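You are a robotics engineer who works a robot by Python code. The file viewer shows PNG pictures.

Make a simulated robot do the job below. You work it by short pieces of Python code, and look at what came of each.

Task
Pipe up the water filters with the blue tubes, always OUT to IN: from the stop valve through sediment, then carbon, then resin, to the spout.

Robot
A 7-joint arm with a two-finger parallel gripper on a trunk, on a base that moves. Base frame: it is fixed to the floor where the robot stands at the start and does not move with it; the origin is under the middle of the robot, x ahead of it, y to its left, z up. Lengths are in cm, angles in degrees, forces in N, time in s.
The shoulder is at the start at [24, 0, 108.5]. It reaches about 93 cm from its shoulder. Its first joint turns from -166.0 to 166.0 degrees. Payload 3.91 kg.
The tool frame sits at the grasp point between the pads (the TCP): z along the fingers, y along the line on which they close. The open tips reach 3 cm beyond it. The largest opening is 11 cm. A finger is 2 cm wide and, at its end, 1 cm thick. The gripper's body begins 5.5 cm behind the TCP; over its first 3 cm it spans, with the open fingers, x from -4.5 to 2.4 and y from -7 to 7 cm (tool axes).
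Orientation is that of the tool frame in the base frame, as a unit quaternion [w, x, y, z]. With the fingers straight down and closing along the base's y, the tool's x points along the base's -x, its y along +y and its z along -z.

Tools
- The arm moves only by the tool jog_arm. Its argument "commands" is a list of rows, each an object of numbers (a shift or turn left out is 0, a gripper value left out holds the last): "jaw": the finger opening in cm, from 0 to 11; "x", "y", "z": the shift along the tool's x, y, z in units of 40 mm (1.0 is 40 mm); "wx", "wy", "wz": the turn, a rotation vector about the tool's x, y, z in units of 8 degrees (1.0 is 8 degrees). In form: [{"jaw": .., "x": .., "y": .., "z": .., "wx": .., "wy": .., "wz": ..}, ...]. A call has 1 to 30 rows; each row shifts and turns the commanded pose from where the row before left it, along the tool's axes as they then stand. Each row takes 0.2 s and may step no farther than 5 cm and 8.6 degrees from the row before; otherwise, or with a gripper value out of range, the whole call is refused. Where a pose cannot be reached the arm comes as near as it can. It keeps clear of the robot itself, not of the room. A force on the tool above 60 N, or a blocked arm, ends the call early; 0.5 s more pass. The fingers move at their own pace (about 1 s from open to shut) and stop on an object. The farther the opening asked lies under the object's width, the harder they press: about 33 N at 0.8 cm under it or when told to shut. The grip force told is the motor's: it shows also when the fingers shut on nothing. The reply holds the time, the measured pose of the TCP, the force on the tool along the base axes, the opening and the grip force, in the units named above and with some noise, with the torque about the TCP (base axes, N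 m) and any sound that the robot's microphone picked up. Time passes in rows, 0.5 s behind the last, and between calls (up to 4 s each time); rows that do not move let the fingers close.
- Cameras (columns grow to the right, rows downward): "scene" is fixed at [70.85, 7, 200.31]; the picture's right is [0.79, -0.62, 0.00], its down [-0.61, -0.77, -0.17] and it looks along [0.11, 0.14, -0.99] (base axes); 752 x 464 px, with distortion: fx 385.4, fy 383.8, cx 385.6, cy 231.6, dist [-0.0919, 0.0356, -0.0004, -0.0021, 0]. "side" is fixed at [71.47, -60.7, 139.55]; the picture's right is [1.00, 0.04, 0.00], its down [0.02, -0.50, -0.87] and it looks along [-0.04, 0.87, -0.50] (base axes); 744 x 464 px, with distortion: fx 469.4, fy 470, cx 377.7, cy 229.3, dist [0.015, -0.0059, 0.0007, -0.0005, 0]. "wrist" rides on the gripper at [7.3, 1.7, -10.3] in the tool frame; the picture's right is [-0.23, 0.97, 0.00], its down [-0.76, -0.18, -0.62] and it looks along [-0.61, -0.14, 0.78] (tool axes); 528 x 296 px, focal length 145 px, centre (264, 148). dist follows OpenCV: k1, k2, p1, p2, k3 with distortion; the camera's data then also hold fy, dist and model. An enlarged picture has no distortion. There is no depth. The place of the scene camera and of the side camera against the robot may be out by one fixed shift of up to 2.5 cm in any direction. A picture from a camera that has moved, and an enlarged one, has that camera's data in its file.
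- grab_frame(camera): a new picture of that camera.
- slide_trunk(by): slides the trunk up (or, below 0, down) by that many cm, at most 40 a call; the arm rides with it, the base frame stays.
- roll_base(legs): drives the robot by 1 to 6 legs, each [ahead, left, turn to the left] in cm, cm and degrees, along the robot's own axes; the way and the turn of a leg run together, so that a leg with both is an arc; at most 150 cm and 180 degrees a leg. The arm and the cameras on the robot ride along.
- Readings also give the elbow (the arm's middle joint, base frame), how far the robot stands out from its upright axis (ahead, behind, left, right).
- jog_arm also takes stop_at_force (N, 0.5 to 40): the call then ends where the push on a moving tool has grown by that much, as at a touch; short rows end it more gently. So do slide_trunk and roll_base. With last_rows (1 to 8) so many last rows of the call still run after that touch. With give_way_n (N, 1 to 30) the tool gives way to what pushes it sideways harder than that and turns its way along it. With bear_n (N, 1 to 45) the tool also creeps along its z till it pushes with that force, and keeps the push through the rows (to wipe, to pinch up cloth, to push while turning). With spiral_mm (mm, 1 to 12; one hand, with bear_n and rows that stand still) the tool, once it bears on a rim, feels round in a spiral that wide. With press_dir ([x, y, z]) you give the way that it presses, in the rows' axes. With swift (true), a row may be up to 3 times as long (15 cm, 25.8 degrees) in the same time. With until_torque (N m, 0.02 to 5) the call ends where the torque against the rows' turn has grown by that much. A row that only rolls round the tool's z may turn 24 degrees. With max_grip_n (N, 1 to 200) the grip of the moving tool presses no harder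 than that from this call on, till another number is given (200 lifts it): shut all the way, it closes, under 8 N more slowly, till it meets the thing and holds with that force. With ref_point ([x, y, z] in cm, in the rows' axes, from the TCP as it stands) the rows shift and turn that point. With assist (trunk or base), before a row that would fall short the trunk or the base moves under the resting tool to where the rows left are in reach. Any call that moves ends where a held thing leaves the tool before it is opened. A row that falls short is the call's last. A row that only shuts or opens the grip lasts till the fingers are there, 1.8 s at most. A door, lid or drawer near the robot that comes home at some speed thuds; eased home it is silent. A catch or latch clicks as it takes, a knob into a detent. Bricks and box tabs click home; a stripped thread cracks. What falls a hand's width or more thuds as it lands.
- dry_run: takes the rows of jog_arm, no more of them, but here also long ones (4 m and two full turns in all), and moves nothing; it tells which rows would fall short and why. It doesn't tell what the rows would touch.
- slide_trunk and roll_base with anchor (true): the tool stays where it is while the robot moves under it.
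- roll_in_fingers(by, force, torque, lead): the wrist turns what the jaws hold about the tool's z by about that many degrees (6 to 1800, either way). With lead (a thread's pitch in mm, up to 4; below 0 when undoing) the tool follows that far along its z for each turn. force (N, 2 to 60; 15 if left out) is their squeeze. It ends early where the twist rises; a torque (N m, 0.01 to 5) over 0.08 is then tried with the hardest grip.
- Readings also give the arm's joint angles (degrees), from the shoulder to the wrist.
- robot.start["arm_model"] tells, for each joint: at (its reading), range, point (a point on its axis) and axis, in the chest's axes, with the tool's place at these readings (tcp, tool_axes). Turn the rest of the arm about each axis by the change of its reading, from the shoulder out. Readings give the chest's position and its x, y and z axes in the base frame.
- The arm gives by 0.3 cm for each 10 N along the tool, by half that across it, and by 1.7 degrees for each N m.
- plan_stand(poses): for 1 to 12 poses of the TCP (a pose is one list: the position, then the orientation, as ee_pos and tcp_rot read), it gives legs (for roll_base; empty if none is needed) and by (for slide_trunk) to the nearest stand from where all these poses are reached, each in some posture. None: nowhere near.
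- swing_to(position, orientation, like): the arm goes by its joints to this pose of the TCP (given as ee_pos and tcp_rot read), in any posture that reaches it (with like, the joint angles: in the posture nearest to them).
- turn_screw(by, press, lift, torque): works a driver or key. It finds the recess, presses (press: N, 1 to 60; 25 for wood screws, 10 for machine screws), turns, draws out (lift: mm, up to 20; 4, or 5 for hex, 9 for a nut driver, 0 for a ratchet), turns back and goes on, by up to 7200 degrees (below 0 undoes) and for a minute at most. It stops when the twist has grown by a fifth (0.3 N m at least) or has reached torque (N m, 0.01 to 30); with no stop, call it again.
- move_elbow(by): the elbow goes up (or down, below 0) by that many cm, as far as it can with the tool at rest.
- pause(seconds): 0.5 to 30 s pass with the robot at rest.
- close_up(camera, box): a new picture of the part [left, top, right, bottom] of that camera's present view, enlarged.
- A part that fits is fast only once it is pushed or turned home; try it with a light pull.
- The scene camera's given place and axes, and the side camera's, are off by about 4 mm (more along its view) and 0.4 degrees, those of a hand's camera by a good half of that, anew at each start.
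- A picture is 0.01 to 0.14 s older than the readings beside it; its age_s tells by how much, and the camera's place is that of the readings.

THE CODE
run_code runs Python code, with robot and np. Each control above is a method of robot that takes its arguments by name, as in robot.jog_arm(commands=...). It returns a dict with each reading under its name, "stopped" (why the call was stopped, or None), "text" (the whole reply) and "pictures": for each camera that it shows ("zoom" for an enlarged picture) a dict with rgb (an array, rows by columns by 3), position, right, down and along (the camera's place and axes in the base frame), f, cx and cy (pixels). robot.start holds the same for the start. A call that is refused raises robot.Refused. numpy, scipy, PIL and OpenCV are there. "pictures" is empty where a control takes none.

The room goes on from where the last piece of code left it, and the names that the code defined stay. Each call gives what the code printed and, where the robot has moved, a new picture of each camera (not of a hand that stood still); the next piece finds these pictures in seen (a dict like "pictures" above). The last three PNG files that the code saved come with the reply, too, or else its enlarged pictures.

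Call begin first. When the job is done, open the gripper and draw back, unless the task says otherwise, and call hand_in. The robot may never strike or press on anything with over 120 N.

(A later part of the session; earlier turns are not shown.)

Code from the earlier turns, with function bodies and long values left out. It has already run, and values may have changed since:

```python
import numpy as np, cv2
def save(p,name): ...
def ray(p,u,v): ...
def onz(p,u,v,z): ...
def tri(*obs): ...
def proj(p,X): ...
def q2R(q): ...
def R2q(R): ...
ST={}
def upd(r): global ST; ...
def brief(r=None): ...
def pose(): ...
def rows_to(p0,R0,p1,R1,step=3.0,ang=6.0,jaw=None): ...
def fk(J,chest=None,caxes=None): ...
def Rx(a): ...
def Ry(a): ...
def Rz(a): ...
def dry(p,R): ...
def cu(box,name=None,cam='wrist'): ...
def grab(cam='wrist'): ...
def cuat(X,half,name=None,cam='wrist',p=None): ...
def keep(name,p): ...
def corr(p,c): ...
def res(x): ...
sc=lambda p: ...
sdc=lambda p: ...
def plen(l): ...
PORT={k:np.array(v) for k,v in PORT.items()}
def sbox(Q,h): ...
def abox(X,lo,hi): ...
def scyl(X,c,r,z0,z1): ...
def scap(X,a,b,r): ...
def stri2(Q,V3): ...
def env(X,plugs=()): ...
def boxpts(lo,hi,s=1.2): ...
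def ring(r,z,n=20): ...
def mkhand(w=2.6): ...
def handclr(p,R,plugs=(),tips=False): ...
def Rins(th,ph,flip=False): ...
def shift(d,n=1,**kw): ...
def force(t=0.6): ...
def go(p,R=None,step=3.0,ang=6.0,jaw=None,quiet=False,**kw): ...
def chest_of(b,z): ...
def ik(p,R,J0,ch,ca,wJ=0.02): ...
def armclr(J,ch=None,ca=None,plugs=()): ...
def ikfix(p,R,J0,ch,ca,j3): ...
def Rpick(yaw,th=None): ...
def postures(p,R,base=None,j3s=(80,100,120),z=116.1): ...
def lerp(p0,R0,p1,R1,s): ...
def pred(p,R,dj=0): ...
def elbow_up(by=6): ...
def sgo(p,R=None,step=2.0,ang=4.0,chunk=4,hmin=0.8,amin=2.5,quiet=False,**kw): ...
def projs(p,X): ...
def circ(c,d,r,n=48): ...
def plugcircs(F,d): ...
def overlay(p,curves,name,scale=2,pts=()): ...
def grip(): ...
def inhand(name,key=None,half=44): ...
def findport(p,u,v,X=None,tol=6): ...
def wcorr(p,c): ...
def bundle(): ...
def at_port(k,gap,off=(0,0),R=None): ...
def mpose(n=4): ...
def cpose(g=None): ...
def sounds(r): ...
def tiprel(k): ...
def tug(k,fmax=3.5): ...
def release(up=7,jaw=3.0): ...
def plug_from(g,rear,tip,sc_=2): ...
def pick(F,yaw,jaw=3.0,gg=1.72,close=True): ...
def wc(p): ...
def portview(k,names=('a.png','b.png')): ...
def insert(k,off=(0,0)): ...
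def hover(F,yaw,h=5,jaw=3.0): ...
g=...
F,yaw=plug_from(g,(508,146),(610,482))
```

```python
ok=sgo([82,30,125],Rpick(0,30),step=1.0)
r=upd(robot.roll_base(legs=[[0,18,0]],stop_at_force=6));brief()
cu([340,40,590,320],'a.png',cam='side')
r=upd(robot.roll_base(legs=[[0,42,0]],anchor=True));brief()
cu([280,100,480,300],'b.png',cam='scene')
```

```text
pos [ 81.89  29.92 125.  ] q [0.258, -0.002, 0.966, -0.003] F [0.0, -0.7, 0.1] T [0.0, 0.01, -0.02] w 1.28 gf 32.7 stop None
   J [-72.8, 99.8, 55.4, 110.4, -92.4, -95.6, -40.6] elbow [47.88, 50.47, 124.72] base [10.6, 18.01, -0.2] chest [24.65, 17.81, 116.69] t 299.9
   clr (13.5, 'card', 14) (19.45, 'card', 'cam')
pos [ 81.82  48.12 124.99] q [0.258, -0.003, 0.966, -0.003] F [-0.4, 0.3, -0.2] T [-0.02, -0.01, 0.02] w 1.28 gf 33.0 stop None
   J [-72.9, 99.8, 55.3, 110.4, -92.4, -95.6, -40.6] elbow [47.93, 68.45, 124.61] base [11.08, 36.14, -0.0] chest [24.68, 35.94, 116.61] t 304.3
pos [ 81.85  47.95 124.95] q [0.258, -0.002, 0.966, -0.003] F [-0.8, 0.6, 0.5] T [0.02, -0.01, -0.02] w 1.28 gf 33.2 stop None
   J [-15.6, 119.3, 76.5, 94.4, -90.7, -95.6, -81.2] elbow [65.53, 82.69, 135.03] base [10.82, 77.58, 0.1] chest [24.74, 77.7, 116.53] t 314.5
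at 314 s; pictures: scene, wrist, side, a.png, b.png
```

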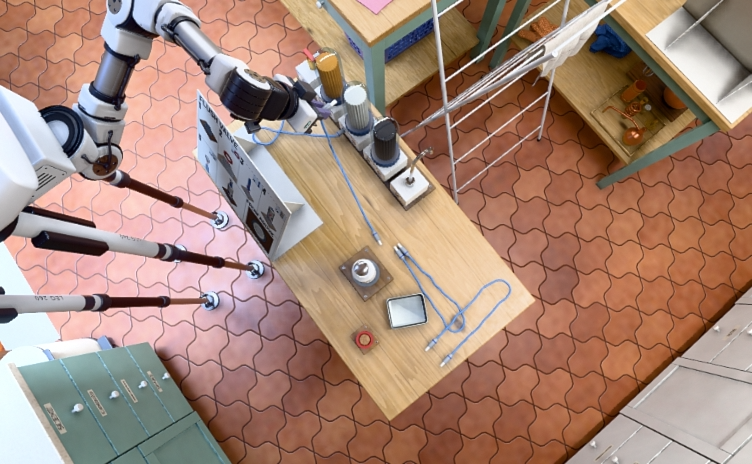

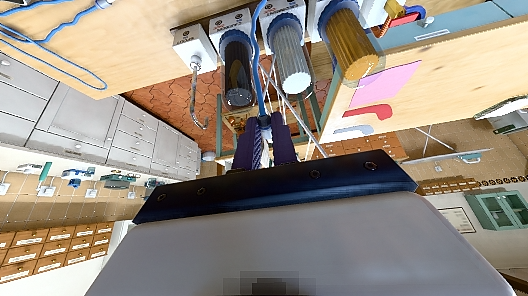

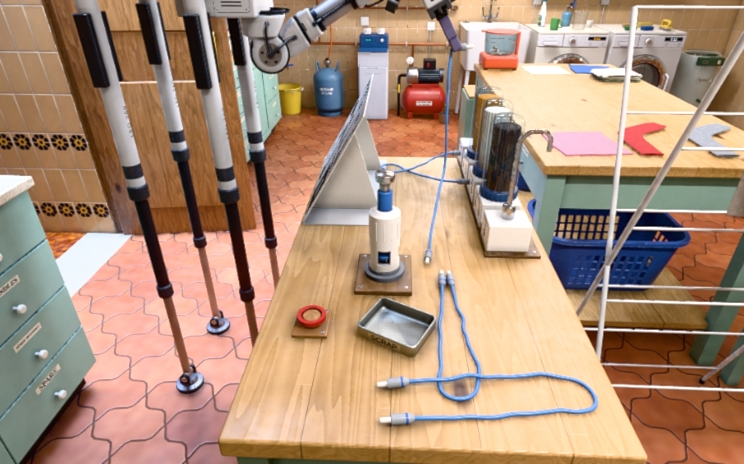

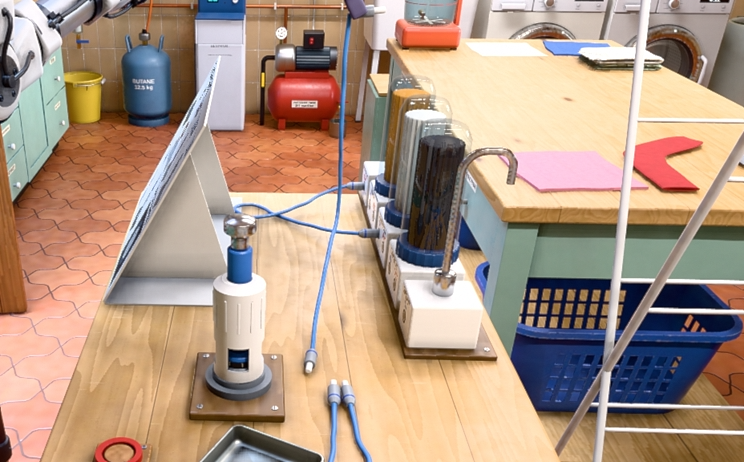

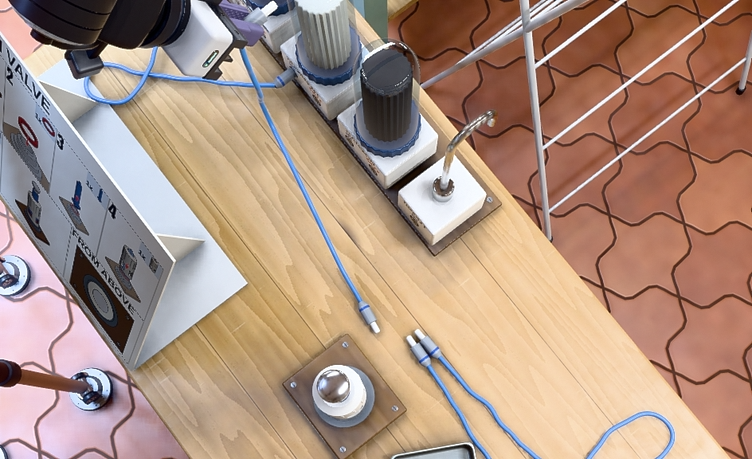

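```python
ok=sgo([78,51,113],Rpick(0),step=1.2)
cu([340,80,560,300],'c.png',cam='side')
if ok: ok=sgo([82.5,51.3,101],Rpick(0),step=1.0)
cu([280,100,480,300],'b.png',cam='scene')
```

```text
elbow -> [64.33, 85.7, 135.47] J [-21.3, 122.3, 84.1, 105.3, -96.9, -84.8, -87.0] None
pos [ 77.86  51.05 113.04] q [0.209, 0.0, 0.978, -0.003] F [-0.2, -1.1, -0.1] T [0.02, 0.02, -0.01] w 1.28 gf 32.3 stop None
   J [-22.5, 113.4, 81.6, 111.1, -90.7, -88.7, -90.5] elbow [66.11, 87.1, 131.12] base [10.82, 77.59, 0.1] chest [24.73, 77.8, 116.01] t 319.5
   clr (11.7, 'card', 9) (7.34, 'card', 'cam')
   elbow -> [64.84, 86.15, 133.98] J [-22.2, 119.8, 91.0, 111.0, -93.0, -78.2, -90.7] None
   elbow -> [64.72, 85.47, 134.91] J [-20.8, 122.9, 98.1, 110.9, -93.8, -71.0, -91.1] None
pos [ 82.44  51.19 100.88] q [0.207, 0.001, 0.978, 0.0] F [0.8, 0.4, 0.2] T [-0.01, 0.0, 0.0] w 1.28 gf 33.1 stop None
   J [-19.8, 108.4, 97.8, 108.9, -80.7, -76.4, -91.6] elbow [68.16, 86.1, 126.92] base [10.83, 77.59, 0.1] chest [24.76, 77.76, 116.12] t 326.3
   clr (8.5, 'card', 9) (4.77, 'card', 'cam')
at 326 s; pictures: scene, wrist, side, c.png, b.png
```

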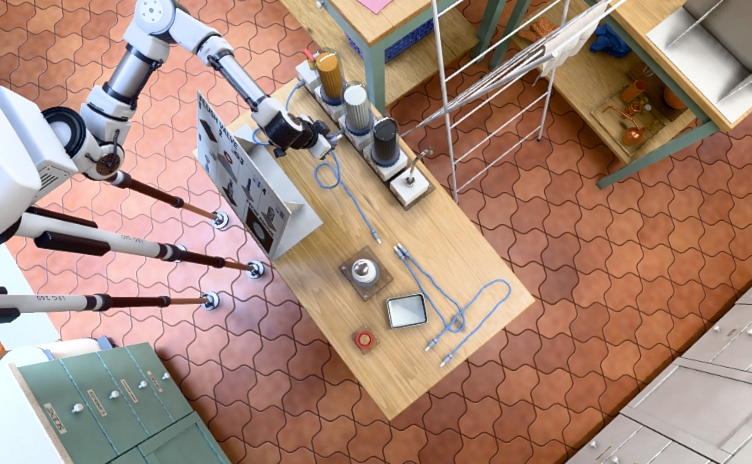

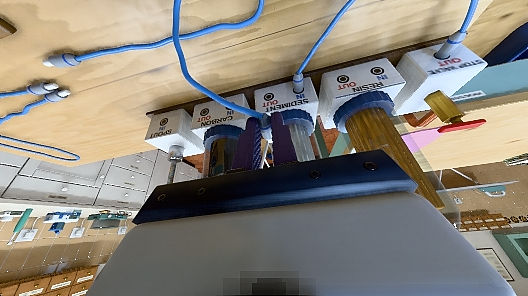

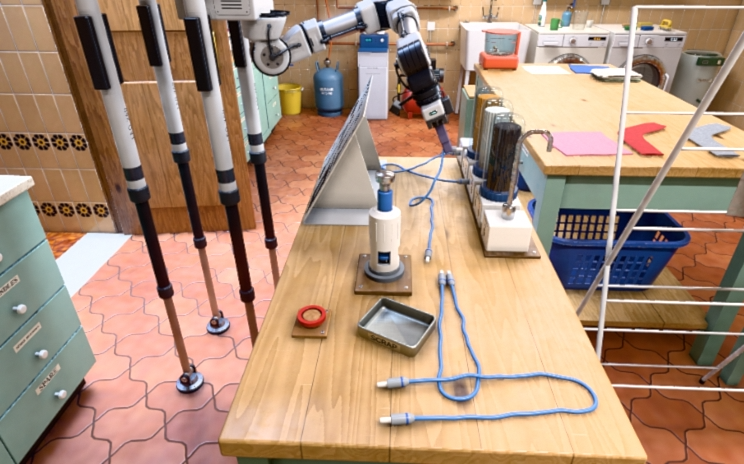

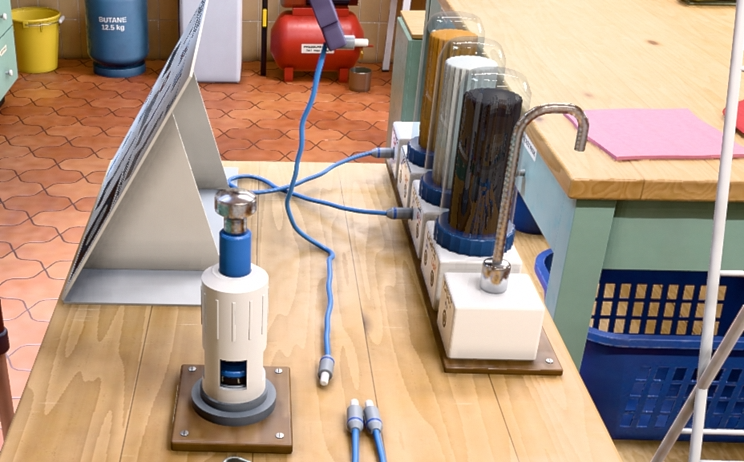

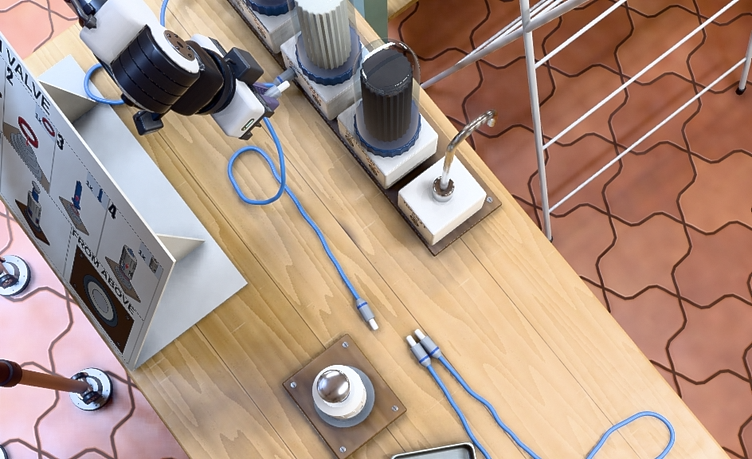

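```python
ok=sgo(*at_port('sOUT',1.5),step=1.2)
portview('sOUT')
```

```text
elbow -> [65.97, 84.01, 132.57] J [-17.2, 119.4, 107.0, 108.9, -88.3, -65.2, -92.8] None
   elbow -> [66.51, 82.15, 132.63] J [-13.6, 120.6, 115.4, 108.0, -87.3, -58.3, -94.9] None
   elbow -> [66.05, 78.74, 133.7] J [-6.8, 123.4, 126.8, 106.3, -89.2, -49.6, -97.1] None
pos [84.4  51.39 89.75] q [0.207, 0.001, 0.978, -0.001] F [0.7, -0.1, 0.2] T [-0.04, -0.01, 0.02] w 1.28 gf 32.8 stop None
   J [-8.8, 114.7, 124.4, 104.6, -80.1, -53.1, -99.6] elbow [68.21, 80.08, 129.21] base [10.83, 77.59, 0.1] chest [24.81, 77.74, 116.08] t 333.2
   clr (6.1, 'card', 22) (4.4, 'housing', 'box')
tip rel port [-1.53  0.   -0.17] dir [ 1. -0. -0.] side px: tip [445.88 235.02] front [376.58 233.57] rear [231.25 230.54] port [517.37 229.53] px/cm 45.9
at 333 s; pictures: scene, wrist, side, a.png, b.png
```

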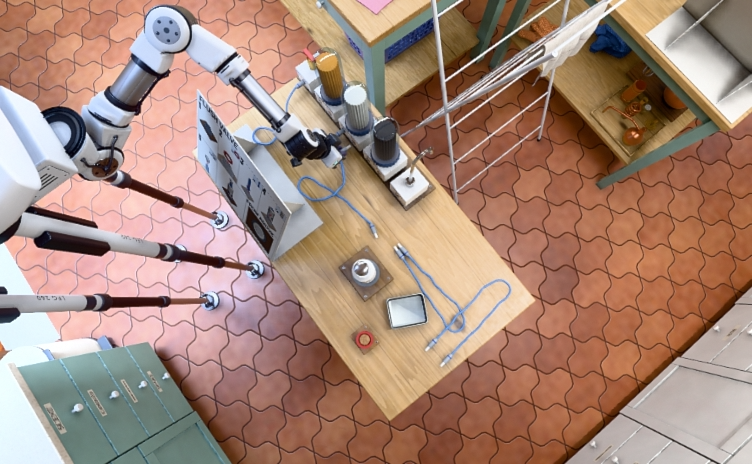

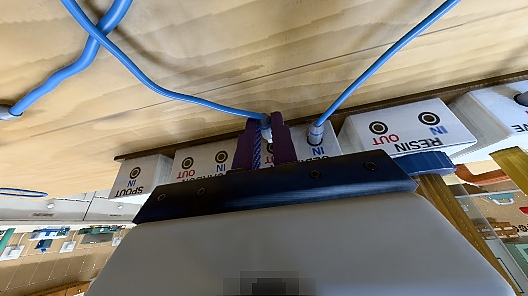

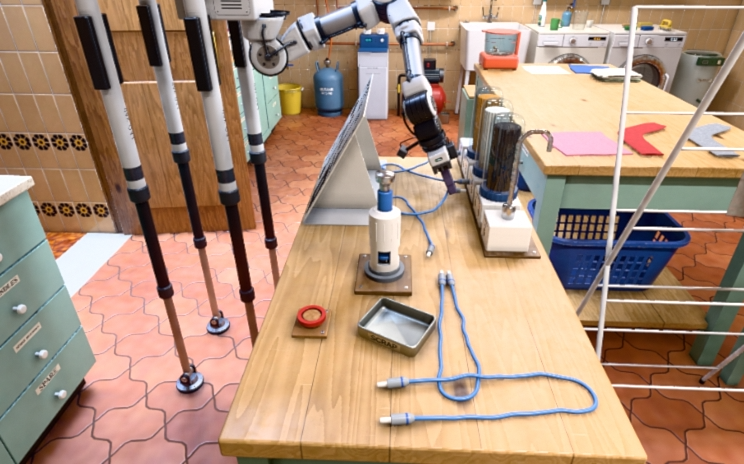

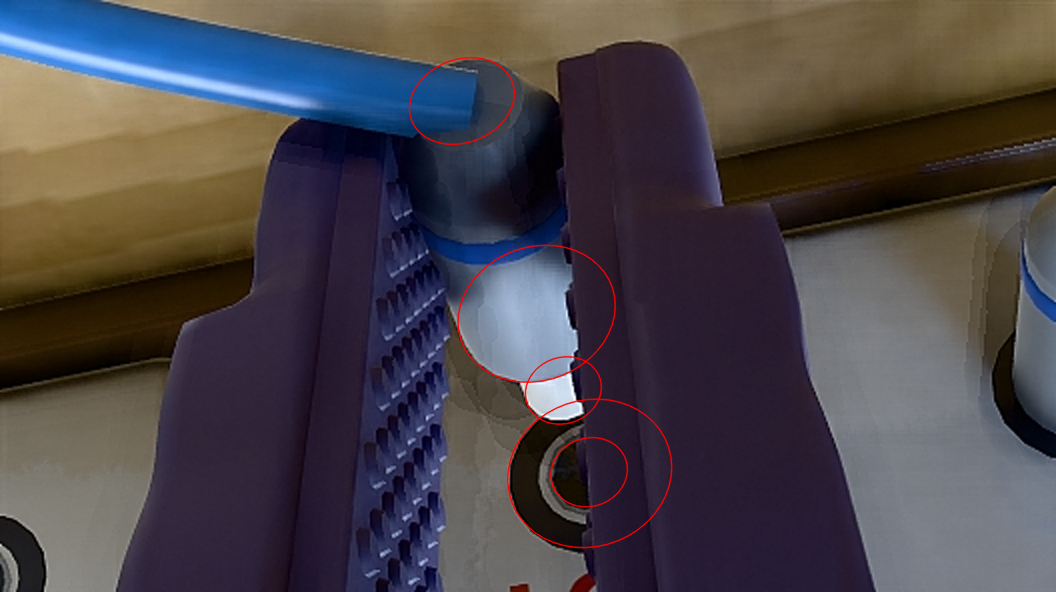

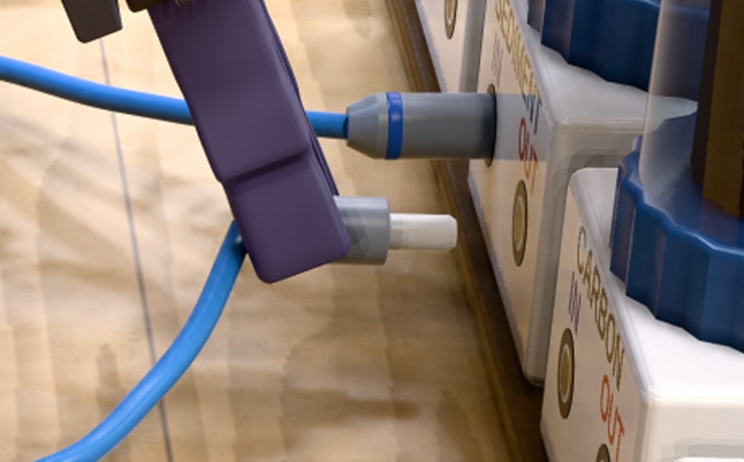

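```python
ok=insert('sOUT',(0,0.04));print(ok)
if ok and tug('sOUT'): release(10,jaw=2.8)
cuat(PORT['sOUT']+[-2,0,0],40,'a.png',cam='side')
a=sc(cu([280,120,440,280],'b.png',cam='scene'))
```

```text
pre [-0.39 -0.04  0.05]
   0 [-0.09  0.17  0.07] [0.5 0.5 0.2] 1.28 []
   1 [ 0.02  0.06 -0.01] [-1.  -0.1  0.1] 1.28 []
   2 [ 0.28 -0.02 -0.07] [0.  0.3 0. ] 1.28 []
   3 [ 0.44 -0.04  0.02] [-2.7  0.4  0.1] 1.28 []
   4 [ 0.53 -0.02  0.05] [-4.3  0.9 -0.3] 1.28 []
   5 [ 0.84 -0.05 -0.01] [-3.4  1.7 -1. ] 1.28 []
   6 [0.78 0.01 0.01] [-5.9  1.8  1.1] 1.28 []
   7 [ 0.81 -0.1  -0.03] [-8.   1.8  0. ] 1.28 []
   8 [0.97 0.04 0.07] [-11.7   2.6   0.5] 1.28 []
   9 [ 1.23 -0.02 -0.02] [-9.3  0.5 -0.2] 1.28 ['heard: snap']
   10 [ 1.27 -0.01 -0.03] [-10.4   0.1  -0.4] 1.28 []
   11 [ 1.43 -0.01 -0.12] [-11.6   0.9  -1.7] 1.28 []
   12 [ 1.46 -0.07  0.07] [-14.8   1.5  -0.7] 1.28 []
True
  tug [ 1.44  0.02 -0.02] [-9.9  0.4  0.4] []
  tug [ 1.4   0.05 -0.01] [-7.1  0.9  0.3] []
  tug [ 1.4   0.05 -0.01] [-7.1  0.1 -0.3] []
  tug [1.44 0.11 0.  ] [-3.5  0.6 -1.1] []
  tug [ 1.44  0.11 -0.  ] [-2.3 -0.6 -1. ] []
  tug [ 1.39  0.11 -0.01] [-1.6 -0.3 -1. ] []
  tug [ 1.38  0.11 -0.01] [ 1.3 -0.3 -1.2] []
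  tug [ 1.43 -0.02 -0.02] [ 5.7 -1.8 -3.7] []
  neutral [ 1.43 -0.02 -0.02] [3.0, -1.2, -3.4] held True
pos [85.89 51.42 99.77] q [0.209, -0.002, 0.978, -0.002] F [-0.3, 0.3, 0.2] T [-0.01, 0.01, 0.02] w 2.76 gf 0.2 stop None
   J [-18.4, 108.4, 101.7, 102.9, -81.0, -72.4, -87.7] elbow [68.42, 85.34, 126.95] base [10.82, 77.59, 0.1] chest [24.66, 77.82, 116.12] t 349.0
   clr (8.3, 'card', 9) (2.95, 'housing', 'box')
at 349 s; pictures: scene, wrist, side, a.png, b.png
```

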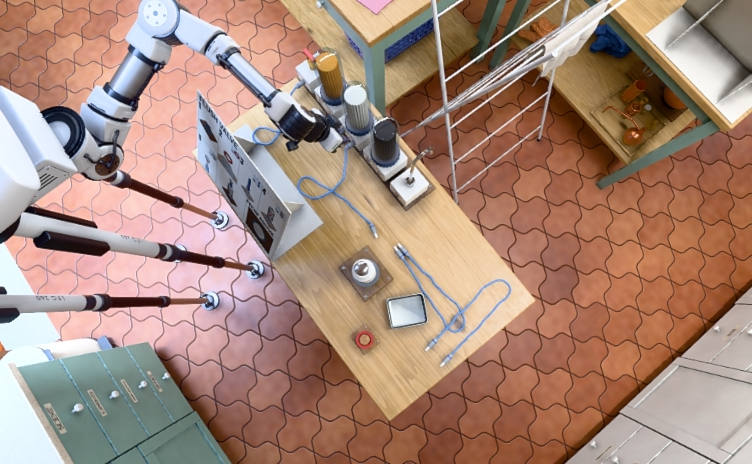

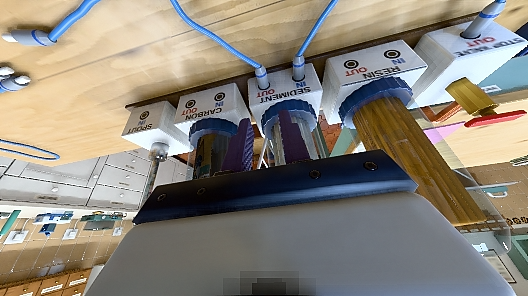

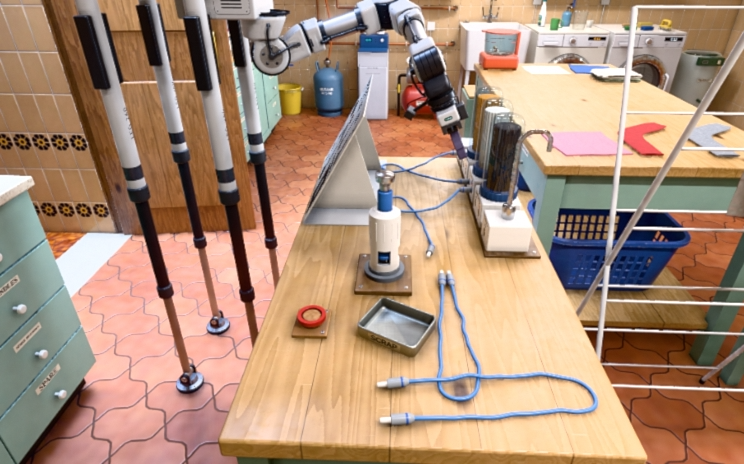

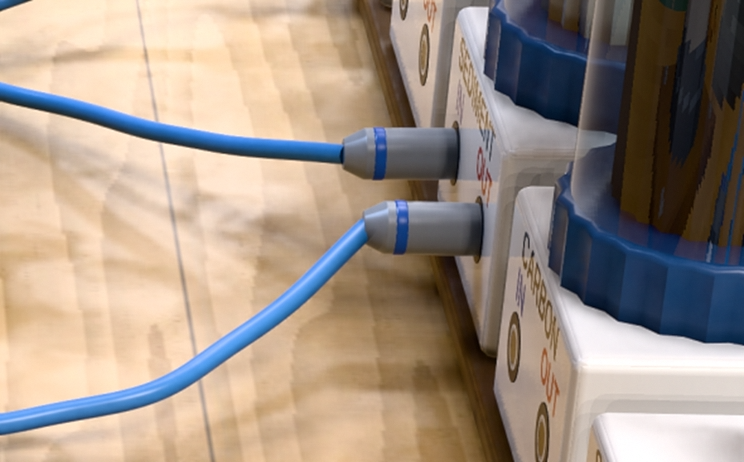

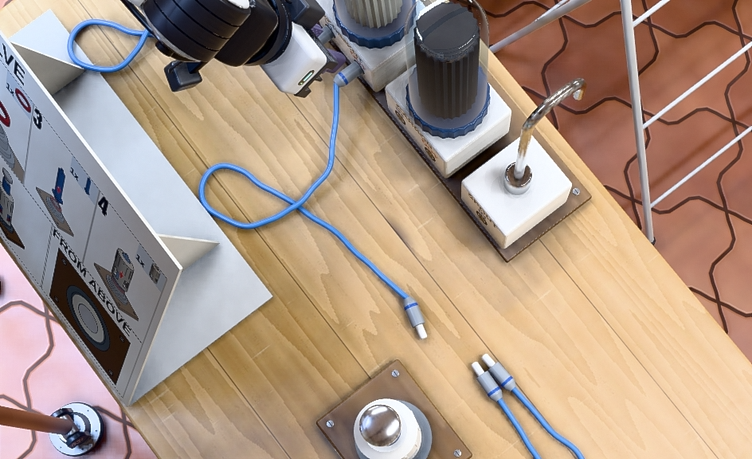

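```python
F,yaw=plug_from(a,(407,297),(424,338),1)
R=Rpick(yaw);d=Rz(yaw)@[1,0,0];G=F-1.72*d;p=G-2.72*R[:,2];print(handclr(p,R))
for base in([11,77,0],[11,62,0],[11,50,0],[11,35,0]): postures(p,R,base,(125,140))
print('cIN')
for base in([11,77,0],[11,62,0],[11,50,0],[11,35,0]): postures(*at_port('cIN',1.5),base,(115,125,))
```

```text
len 4.82 yaw -105.5 F [78.34 25.75 84.66]
(3.77, 'housing', 'cam')
   [11, 77, 0] [  12.  102.  125.   72. -133.  -43.   43.] err 0.0 [ 69.13  66.78 121.45] (3.4, 'card', 10)
   [11, 77, 0] [  19.  109.  140.   72. -156.  -37.   55.] err 0.0 [ 67.24  63.69 125.13] (5.1, 'housing', 25)
   [11, 62, 0] [  -9.  108.  125.   95. -130.  -36.   47.] err 0.0 [ 69.7   64.65 125.39] (5.1, 'housing', 25)
   [11, 62, 0] [  -0.  117.  140.   95. -157.  -29.   65.] err 0.0 [ 68.08  59.75 130.21] (5.1, 'housing', 25)
   [11, 50, 0] [ -25.  111.  125.  105. -130.  -36.   56.] err 0.0 [ 67.11  62.13 127.08] (5.1, 'housing', 25)
   [11, 50, 0] [ -15.  121.  140.  105. -159.  -28.   78.] err 0.0 [ 66.56  56.27 132.32] (5.1, 'housing', 25)
   [11, 35, 0] [ -45.  112.  125.  109. -134.  -40.   75.] err 0.0 [ 61.07  57.04 127.7 ] (5.1, 'housing', 25)
   [11, 35, 0] [ -34.  122.  140.  109. -160.  -33.   94.] err 0.0 [ 62.45  51.04 133.1 ] (5.1, 'housing', 25)
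cIN
   [11, 77, 0] [ -4. 105. 115.  96. -76. -65. -97.] err 0.0 [ 70.21  76.51 123.68] (5.3, 'card', 9)
   [11, 77, 0] [  1. 113. 125.  96. -84. -56. -99.] err 0.0 [ 68.82  73.79 128.1 ] (6.1, 'card', 22)
   [11, 62, 0] [-27. 108. 115. 113. -71. -59. -94.] err 0.0 [ 67.26  74.63 126.03] (5.5, 'card', 22)
   [11, 62, 0] [-20. 118. 125. 113. -76. -48. -98.] err 0.0 [ 66.48  70.66 131.35] (5.8, 'card', 22)
   [11, 50, 0] [-45. 110. 115. 120. -68. -54. -85.] err 0.0 [ 61.58  71.85 126.88] (4.2, 'card', 20)
   [11, 50, 0] [-38. 120. 125. 120. -72. -42. -90.] err 0.0 [ 61.95  67.39 132.56] (4.9, 'card', 22)
   [11, 35, 0] [-65. 110. 115. 119. -72. -45. -63.] err 0.0 [ 52.43  64.76 126.74] (1.8, 'card', 21)
   [11, 35, 0] [-58. 120. 125. 119. -75. -34. -68.] err 0.0 [ 54.31  60.79 132.36] (3.2, 'card', 22)
at 349 s; pictures: none, as the robot has not moved
```

```python
ok=sgo([81,47,106],Rpick(-15))
r=upd(robot.roll_base(legs=[[0,-17,0]],anchor=True));brief()
ok=sgo([79,33,102],Rpick(-75))
if ok: ok,g=hover(F,yaw)
```

```text
pos [ 80.89  47.12 105.8 ] q [0.205, 0.128, 0.97, -0.026] F [-0.3, -0.2, -0.8] T [0.01, -0.03, -0.01] w 2.76 gf 0.0 stop None
   J [-17.9, 108.7, 91.0, 107.2, -84.3, -77.5, -76.9] elbow [68.42, 84.74, 127.33] base [10.82, 77.59, 0.1] chest [24.62, 77.78, 115.95] t 351.0
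   clr (8.6, 'card', 9) (4.15, 'card', 'cam')
pos [ 80.94  46.47 105.61] q [0.205, 0.129, 0.97, -0.027] F [0.5, 0.6, -0.3] T [0.0, 0.0, 0.01] w 2.76 gf 0.0 stop None
   J [-46.4, 107.1, 85.7, 122.7, -85.1, -73.6, -65.4] elbow [61.15, 82.96, 126.95] base [10.67, 60.56, -0.1] chest [24.72, 60.56, 116.08] t 355.2
   elbow -> [59.52, 81.39, 132.23] J [-46.7, 116.7, 90.8, 122.7, -90.1, -63.9, -65.8] None
   elbow -> [60.51, 80.06, 131.67] J [-43.7, 116.1, 92.5, 121.4, -92.1, -58.8, -52.2] None
   elbow -> [62.16, 78.87, 131.09] J [-40.2, 114.8, 94.6, 119.4, -95.7, -54.0, -36.8] None
   elbow -> [62.8, 75.66, 133.25] J [-34.5, 119.3, 100.7, 115.7, -105.5, -46.1, -18.3] None
pos [ 79.04  33.09 102.05] q [0.168, 0.594, 0.777, -0.125] F [-0.3, -0.7, -0.2] T [0.05, 0.01, 0.02] w 2.76 gf 0.0 stop None
   J [-31.1, 108.2, 95.3, 111.2, -103.5, -54.7, -3.7] elbow [66.05, 75.1, 126.99] base [10.67, 60.55, -0.1] chest [24.76, 60.47, 115.99] t 363.7
   clr (8.1, 'card', 10) (7.3, 'housing', 'body')
   elbow -> [64.28, 73.45, 132.75] J [-29.2, 118.6, 103.5, 111.4, -113.5, -44.5, 0.4] None
   elbow -> [66.44, 69.59, 130.68] J [-22.1, 115.9, 111.9, 105.4, -122.1, -41.1, 23.4] None
pos [79.16 28.55 92.05] q [0.126, 0.779, 0.592, -0.167] F [0.3, -0.2, -0.4] T [-0.01, -0.01, -0.02] w 2.95 gf 0.0 stop None
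   J [-18.2, 103.4, 110.3, 97.6, -117.7, -48.8, 39.3] elbow [69.17, 68.22, 122.99] base [10.67, 60.55, -0.1] chest [24.73, 60.51, 115.99] t 368.3
   clr (4.8, 'card', 10) (4.21, 'housing', 'cam')
at 368 s; pictures: scene, wrist, side, a.png
```

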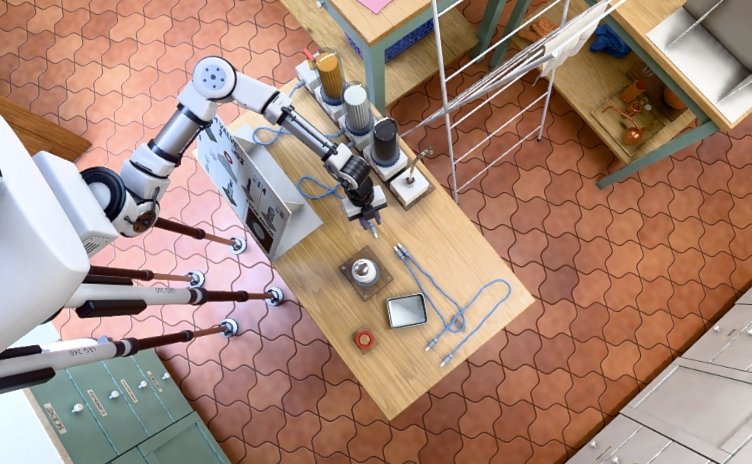

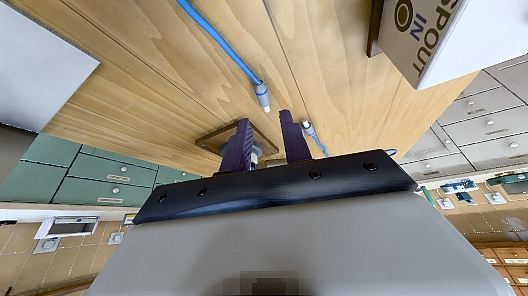

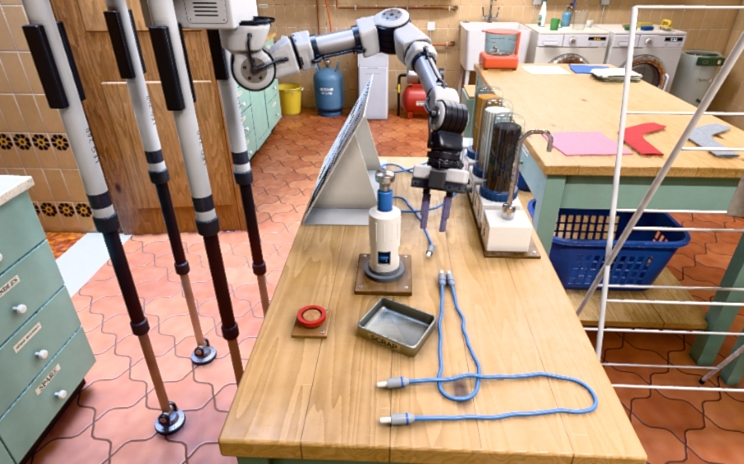

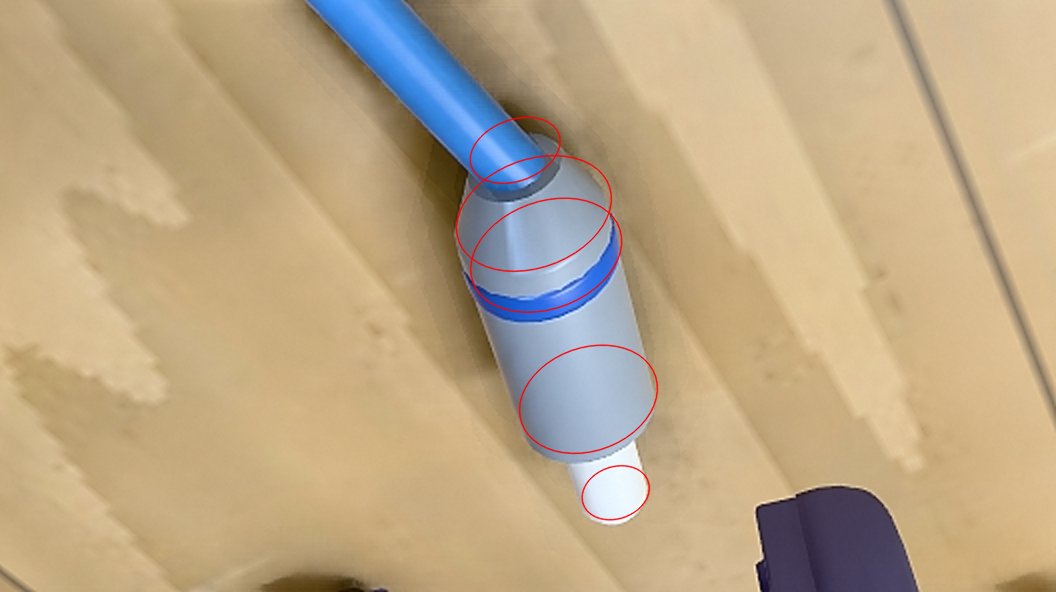

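```python
F,yaw=plug_from(g,(513,167),(613,499))
if pick(F,yaw):
    p,R=pose();ok=sgo(p+[0.5,1,7],R,step=1.2,quiet=True)
    if ok: ok=sgo([81.5,38,96],Rpick(-40),step=1.5,quiet=True)
    if ok: ok=sgo([83,43,94],Rpick(0),step=1.5,quiet=True)
    if ok: ok=sgo(*at_port('cIN',1.5),step=1.2)
    portview('cIN')
```

```text
len 4.58 yaw -105.4 F [78.25 25.62 84.66]
   elbow -> [68.09, 64.79, 129.74] J [-11.9, 114.9, 124.0, 97.6, -137.3, -38.2, 50.7] None
down at [79.12 28.43 87.17] aim [79.   28.35 87.14] True [0.2, 0.2, -0.5]
pos [79.14 28.31 87.24] q [0.125, 0.779, 0.591, -0.167] F [-0.7, 0.5, 0.2] T [0.0, -0.02, 0.03] w 1.28 gf 33.1 stop None
   J [-12.9, 106.1, 121.8, 95.9, -125.3, -38.8, 45.0] elbow [69.39, 65.35, 124.54] base [10.67, 60.55, -0.1] chest [24.62, 60.35, 116.05] t 375.8
   elbow -> [64.55, 72.88, 132.14] J [-29.2, 118.7, 112.1, 116.7, -87.3, -41.7, -50.7] None
   elbow -> [64.75, 72.68, 131.85] J [-28.1, 118.7, 114.1, 117.6, -79.3, -50.1, -82.1] None
   elbow -> [64.35, 70.15, 134.13] J [-24.0, 122.9, 120.2, 116.7, -80.8, -49.9, -96.1] None
pos [84.54 44.13 90.11] q [0.207, -0.002, 0.978, -0.002] F [0.1, -0.1, -0.1] T [0.01, 0.01, -0.04] w 1.28 gf 33.5 stop None
   J [-26.9, 112.9, 118.8, 114.3, -72.7, -53.9, -95.1] elbow [66.02, 72.91, 128.3] base [10.67, 60.55, -0.1] chest [24.71, 60.52, 116.06] t 392.2
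   clr (5.5, 'card', 22) (4.29, 'housing', 'box')
tip rel port [-1.59  0.04  0.  ] dir [ 1. -0. -0.] side px: tip [449.25 235.41] front [376.1  233.82] rear [222.71 230.48] port [527.26 237.87] px/cm 48.5
at 392 s; pictures: scene, wrist, side, a.png, b.png
```

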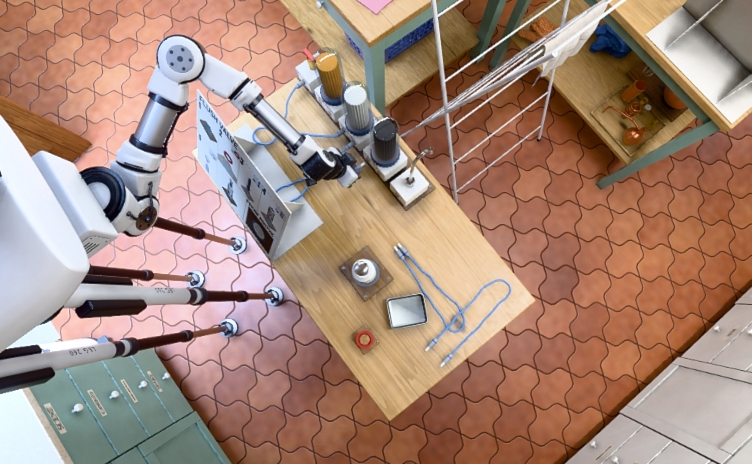

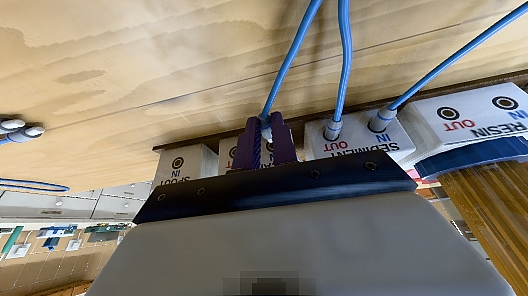

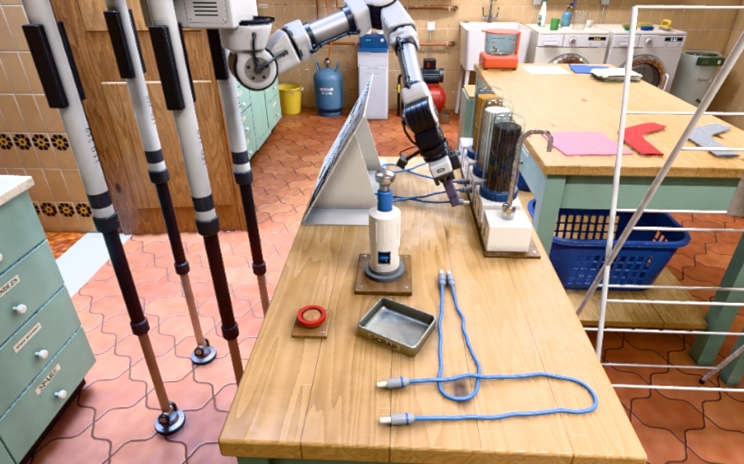

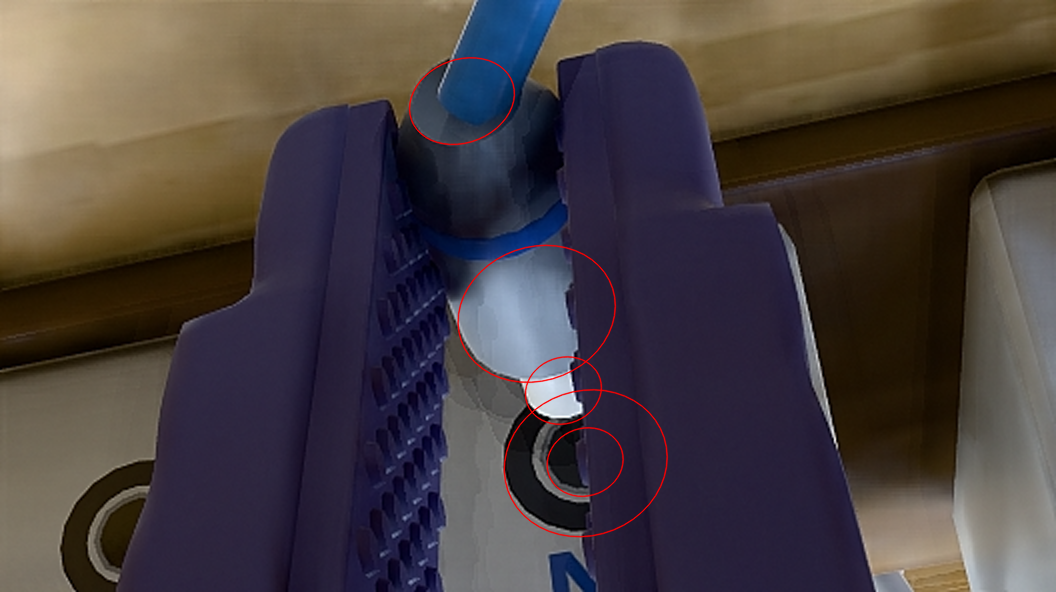

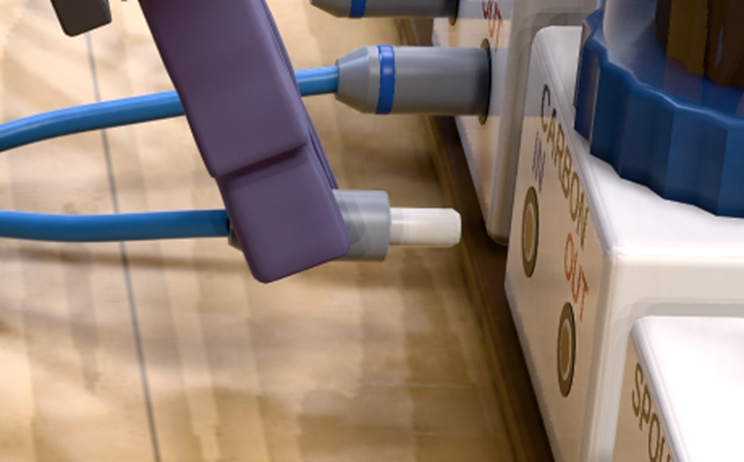

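```python
ok=insert('cIN',(0,-0.02));print(ok)
if ok and tug('cIN'):
    release(10,jaw=2.8)
    sgo([82,48,117],Rpick(0))
cuat(PORT['cIN']+[-2,3,0],40,'a.png',cam='side')
a=sc(cu([370,210,530,380],'b.png',cam='scene'))
```

```text
pre [-0.38 -0.16  0.16]
   0 [-0.09  0.11 -0.05] [ 0.1 -0.5  0.2] 1.28 []
   1 [ 0.21 -0.02 -0.05] [-1.4  0.2  0.2] 1.28 []
   2 [0.27 0.08 0.04] [-2.   0.1  2.9] 1.28 []
   3 [ 0.57 -0.05 -0.09] [-3.8 -0.6  2.4] 1.28 []
   4 [0.58 0.05 0.02] [-4.1 -0.2  3. ] 1.28 []
   5 [ 0.81 -0.07  0.02] [-3.6  0.2  0.4] 1.28 []
   6 [ 0.86 -0.06 -0.  ] [-6.   0.4  0.5] 1.28 []
   7 [ 1.08 -0.    0.15] [-7.5  0.4  1.1] 1.28 []
   8 [ 0.95  0.05 -0.01] [-10.2  -0.4   1.5] 1.28 []
   9 [1.31 0.08 0.01] [-9.3  1.1  1.8] 1.28 ['heard: snap']
   10 [ 1.26 -0.1   0.11] [-8.8  0.7  0.8] 1.28 []
   11 [ 1.53 -0.02 -0.08] [-13.    0.6  -0.2] 1.28 []
   12 [ 1.53 -0.01 -0.09] [-16.2   1.6   2.1] 1.28 []
True
  tug [ 1.54 -0.02 -0.08] [-10.6   0.6   1.6] []
  tug [ 1.59  0.12 -0.05] [-1.4 -0.2  0.5] []
  tug [ 1.59  0.11 -0.05] [-1.1 -2.  -0.2] []
  tug [1.52 0.11 0.11] [ 0.7 -1.6  0.3] []
  tug [1.53 0.11 0.12] [ 4.3 -3.1  0.4] []
  neutral [1.4  0.02 0.01] [2.3, -1.7, -1.1] held True
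pos [86.05 44.06 99.93] q [0.205, 0.001, 0.979, 0.0] F [0.0, 0.2, 0.4] T [0.01, 0.03, -0.01] w 2.75 gf 0.0 stop None
   J [-34.5, 108.0, 98.6, 111.9, -79.8, -70.6, -81.5] elbow [65.17, 77.03, 126.42] base [10.67, 60.55, -0.1] chest [24.74, 60.45, 115.95] t 406.5
   clr (8.0, 'card', 10) (2.76, 'housing', 'box')
pos [ 82.06  47.85 117.01] q [0.208, -0.001, 0.978, -0.002] F [0.3, 0.3, -0.3] T [-0.01, -0.05, 0.0] w 2.75 gf 0.0 stop None
   J [-43.9, 109.3, 71.4, 113.5, -92.2, -91.4, -73.0] elbow [61.41, 81.28, 129.09] base [10.67, 60.55, -0.1] chest [24.74, 60.53, 116.07] t 409.9
   clr (10.8, 'card', 11) (12.61, 'card', 'cam')
at 410 s; pictures: scene, wrist, side, a.png, b.png
```

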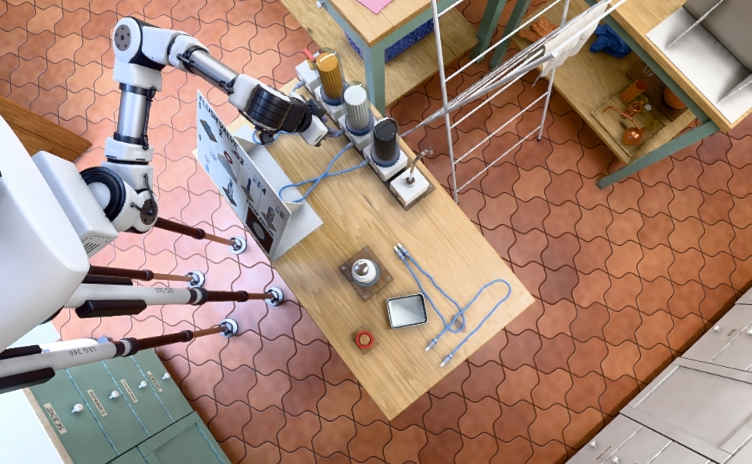

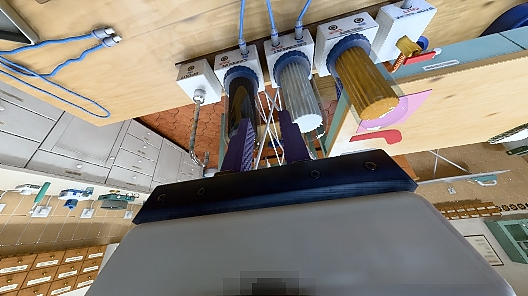

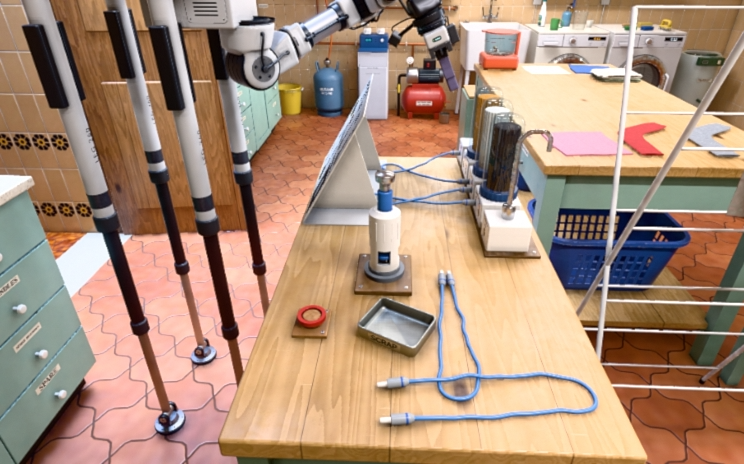

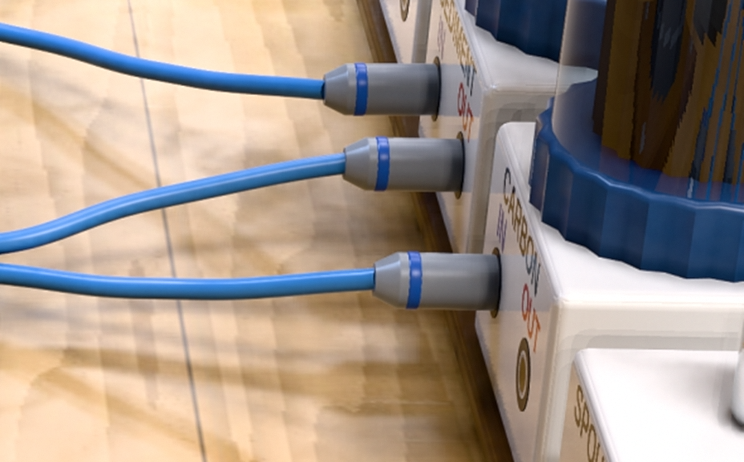

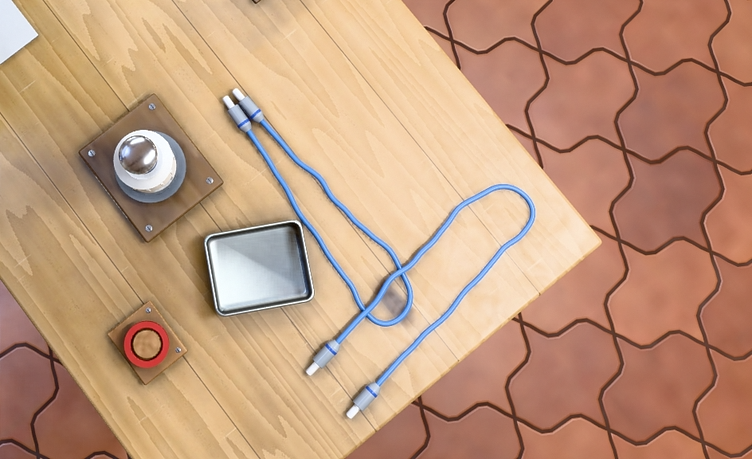

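```python
F,yaw=plug_from(a,(377,386),(349,417),1)
if yaw>0: yaw-=360
R=Rpick(yaw);d=Rz(yaw)@[1,0,0];G=F-1.72*d;p=G-2.72*R[:,2];print(handclr(p,R))
def postures(p,R,base=None,j3s=(80,100,120),z=116.1,j7=-60):
    if base is None: ch,ca=ST['chest position'],ST['chest axes']
    else: ch,ca=chest_of(base,z)
    for j3 in j3s:
        J,e=ikfix(p,R,[-30,105,j3,90,-100,-70,j7],ch,ca,j3)
        print('  ',base,np.round(J),'err %.1f'%e,fk(J,ch,ca)[2][3],armclr(J,ch,ca))
for base in([10,0,0],[10,-15,0],[10,-30,0],[3,-20,0]): postures(p,R,base,(110,130),j7=100)
r=upd(robot.roll_base(legs=[[-1,-72,0]]));brief()
```

```text
len 4.5 yaw -172.0 F [ 70.72 -16.86  84.66]
(7.05, 'table', 'body')
   [10, 0, 0] [ -30.   96.  110.  101. -116.  -76.  110.] err 0.0 [ 66.65  15.06 118.45] (3.3, 'flush', 14)
   [10, 0, 0] [ -19.  114.  130.  101. -139.  -60.  123.] err 0.0 [ 66.74   8.67 128.4 ] (13.7, 'flush', 15)
   [10, -15, 0] [ -50.   96.  110.  106. -112.  -81.  123.] err 0.0 [ 59.6   10.27 118.64] (6.9, 'flush', 14)
   [10, -15, 0] [ -38.  115.  130.  106. -133.  -63.  135.] err 0.0 [ 61.84   3.7  129.33] (16.6, 'table', 25)
   [10, -30, 0] [ -65.   96.  110.  101. -108.  -87.  140.] err 0.0 [ 52.11   1.13 118.47] (15.5, 'flush', 15)
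   [10, -30, 0] [ -54.  114.  130.  101. -127.  -69.  150.] err 0.0 [ 55.85  -4.09 128.48] (16.6, 'table', 25)
   [3, -20, 0] [ -47.   95.  110.   90. -113.  -87.  135.] err 0.0 [ 53.72   4.16 117.82] (12.7, 'flush', 15)
   [3, -20, 0] [ -38.  110.  130.   90. -133.  -72.  145.] err 0.0 [ 55.71  -0.73 126.3 ] (16.6, 'table', 25)
pos [ 81.44 -21.78 117.04] q [0.208, -0.008, 0.978, 0.0] F [-0.2, 0.0, 0.5] T [0.01, 0.03, -0.01] w 2.75 gf 0.1 stop None
   J [-43.9, 109.3, 71.4, 113.6, -92.1, -91.4, -73.1] elbow [60.11, 11.41, 128.61] base [10.13, -9.89, 0.7] chest [24.12, -9.94, 116.11] t 416.1
at 416 s; pictures: scene, wrist, side
```

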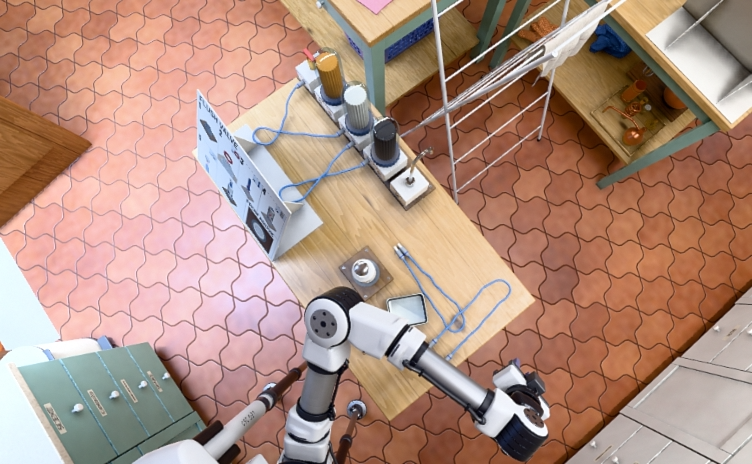

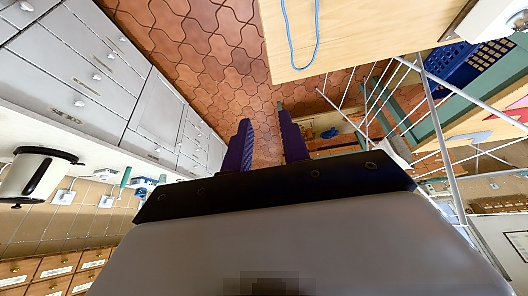

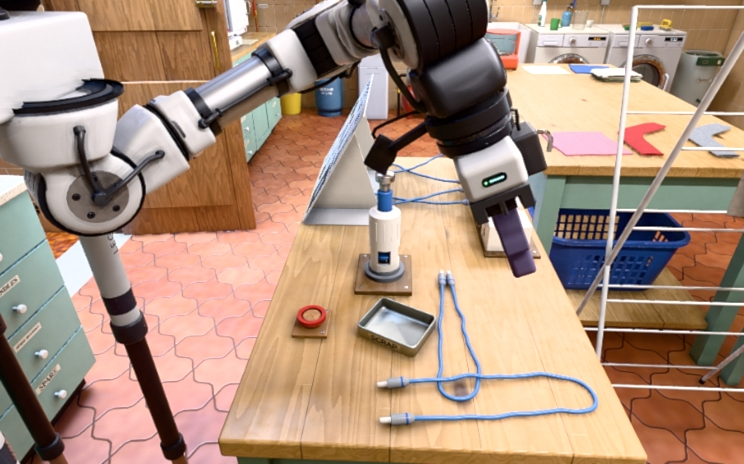

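```python
ok=sgo([78,-18,108],Rpick(-60,15),ang=5,quiet=True)
if ok: ok=sgo([75,-16,102],Rpick(-120,15),ang=5)
if ok: ok,g=hover(F,yaw)
```

```text
elbow -> [56.88, 14.94, 128.87] J [-52.5, 109.2, 76.0, 118.0, -100.3, -78.1, -39.5] None
   elbow -> [55.38, 16.67, 128.5] J [-56.5, 109.1, 82.8, 118.1, -109.9, -72.0, -1.4] None
   elbow -> [55.32, 17.49, 127.51] J [-57.2, 108.0, 89.3, 117.1, -117.1, -71.5, 44.4] None
pos [ 74.94 -16.05 101.79] q [0.065, 0.859, 0.496, -0.111] F [-0.3, -1.0, -0.6] T [0.03, -0.01, -0.01] w 2.75 gf 0.0 stop None
   J [-56.1, 104.4, 90.2, 116.6, -116.0, -76.4, 63.3] elbow [56.16, 17.25, 124.83] base [10.13, -9.9, 0.7] chest [24.06, -9.95, 116.09] t 428.0
   clr (12.3, 'flush', 15) (22.36, 'table', 'body')
   elbow -> [55.09, 15.09, 131.88] J [-55.1, 116.1, 98.1, 116.6, -125.3, -66.1, 69.5] None
   elbow -> [56.63, 13.73, 130.97] J [-51.3, 116.5, 103.8, 114.1, -128.8, -66.3, 85.5] None
   elbow -> [58.47, 12.12, 131.43] J [-47.3, 116.8, 109.5, 112.3, -131.0, -66.1, 99.9] None
pos [ 73.45 -16.41  92.12] q [0.011, 0.975, 0.07, -0.208] F [0.4, -0.1, 0.5] T [0.0, 0.02, 0.05] w 3.05 gf 0.2 stop None
   J [-42.9, 103.8, 108.4, 107.3, -120.9, -79.5, 118.1] elbow [62.09, 11.61, 123.46] base [10.13, -9.9, 0.7] chest [24.08, -9.94, 115.87] t 436.1
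   clr (9.4, 'flush', 14) (11.99, 'table', 'body')
at 436 s; pictures: scene, wrist, side, a.png
```

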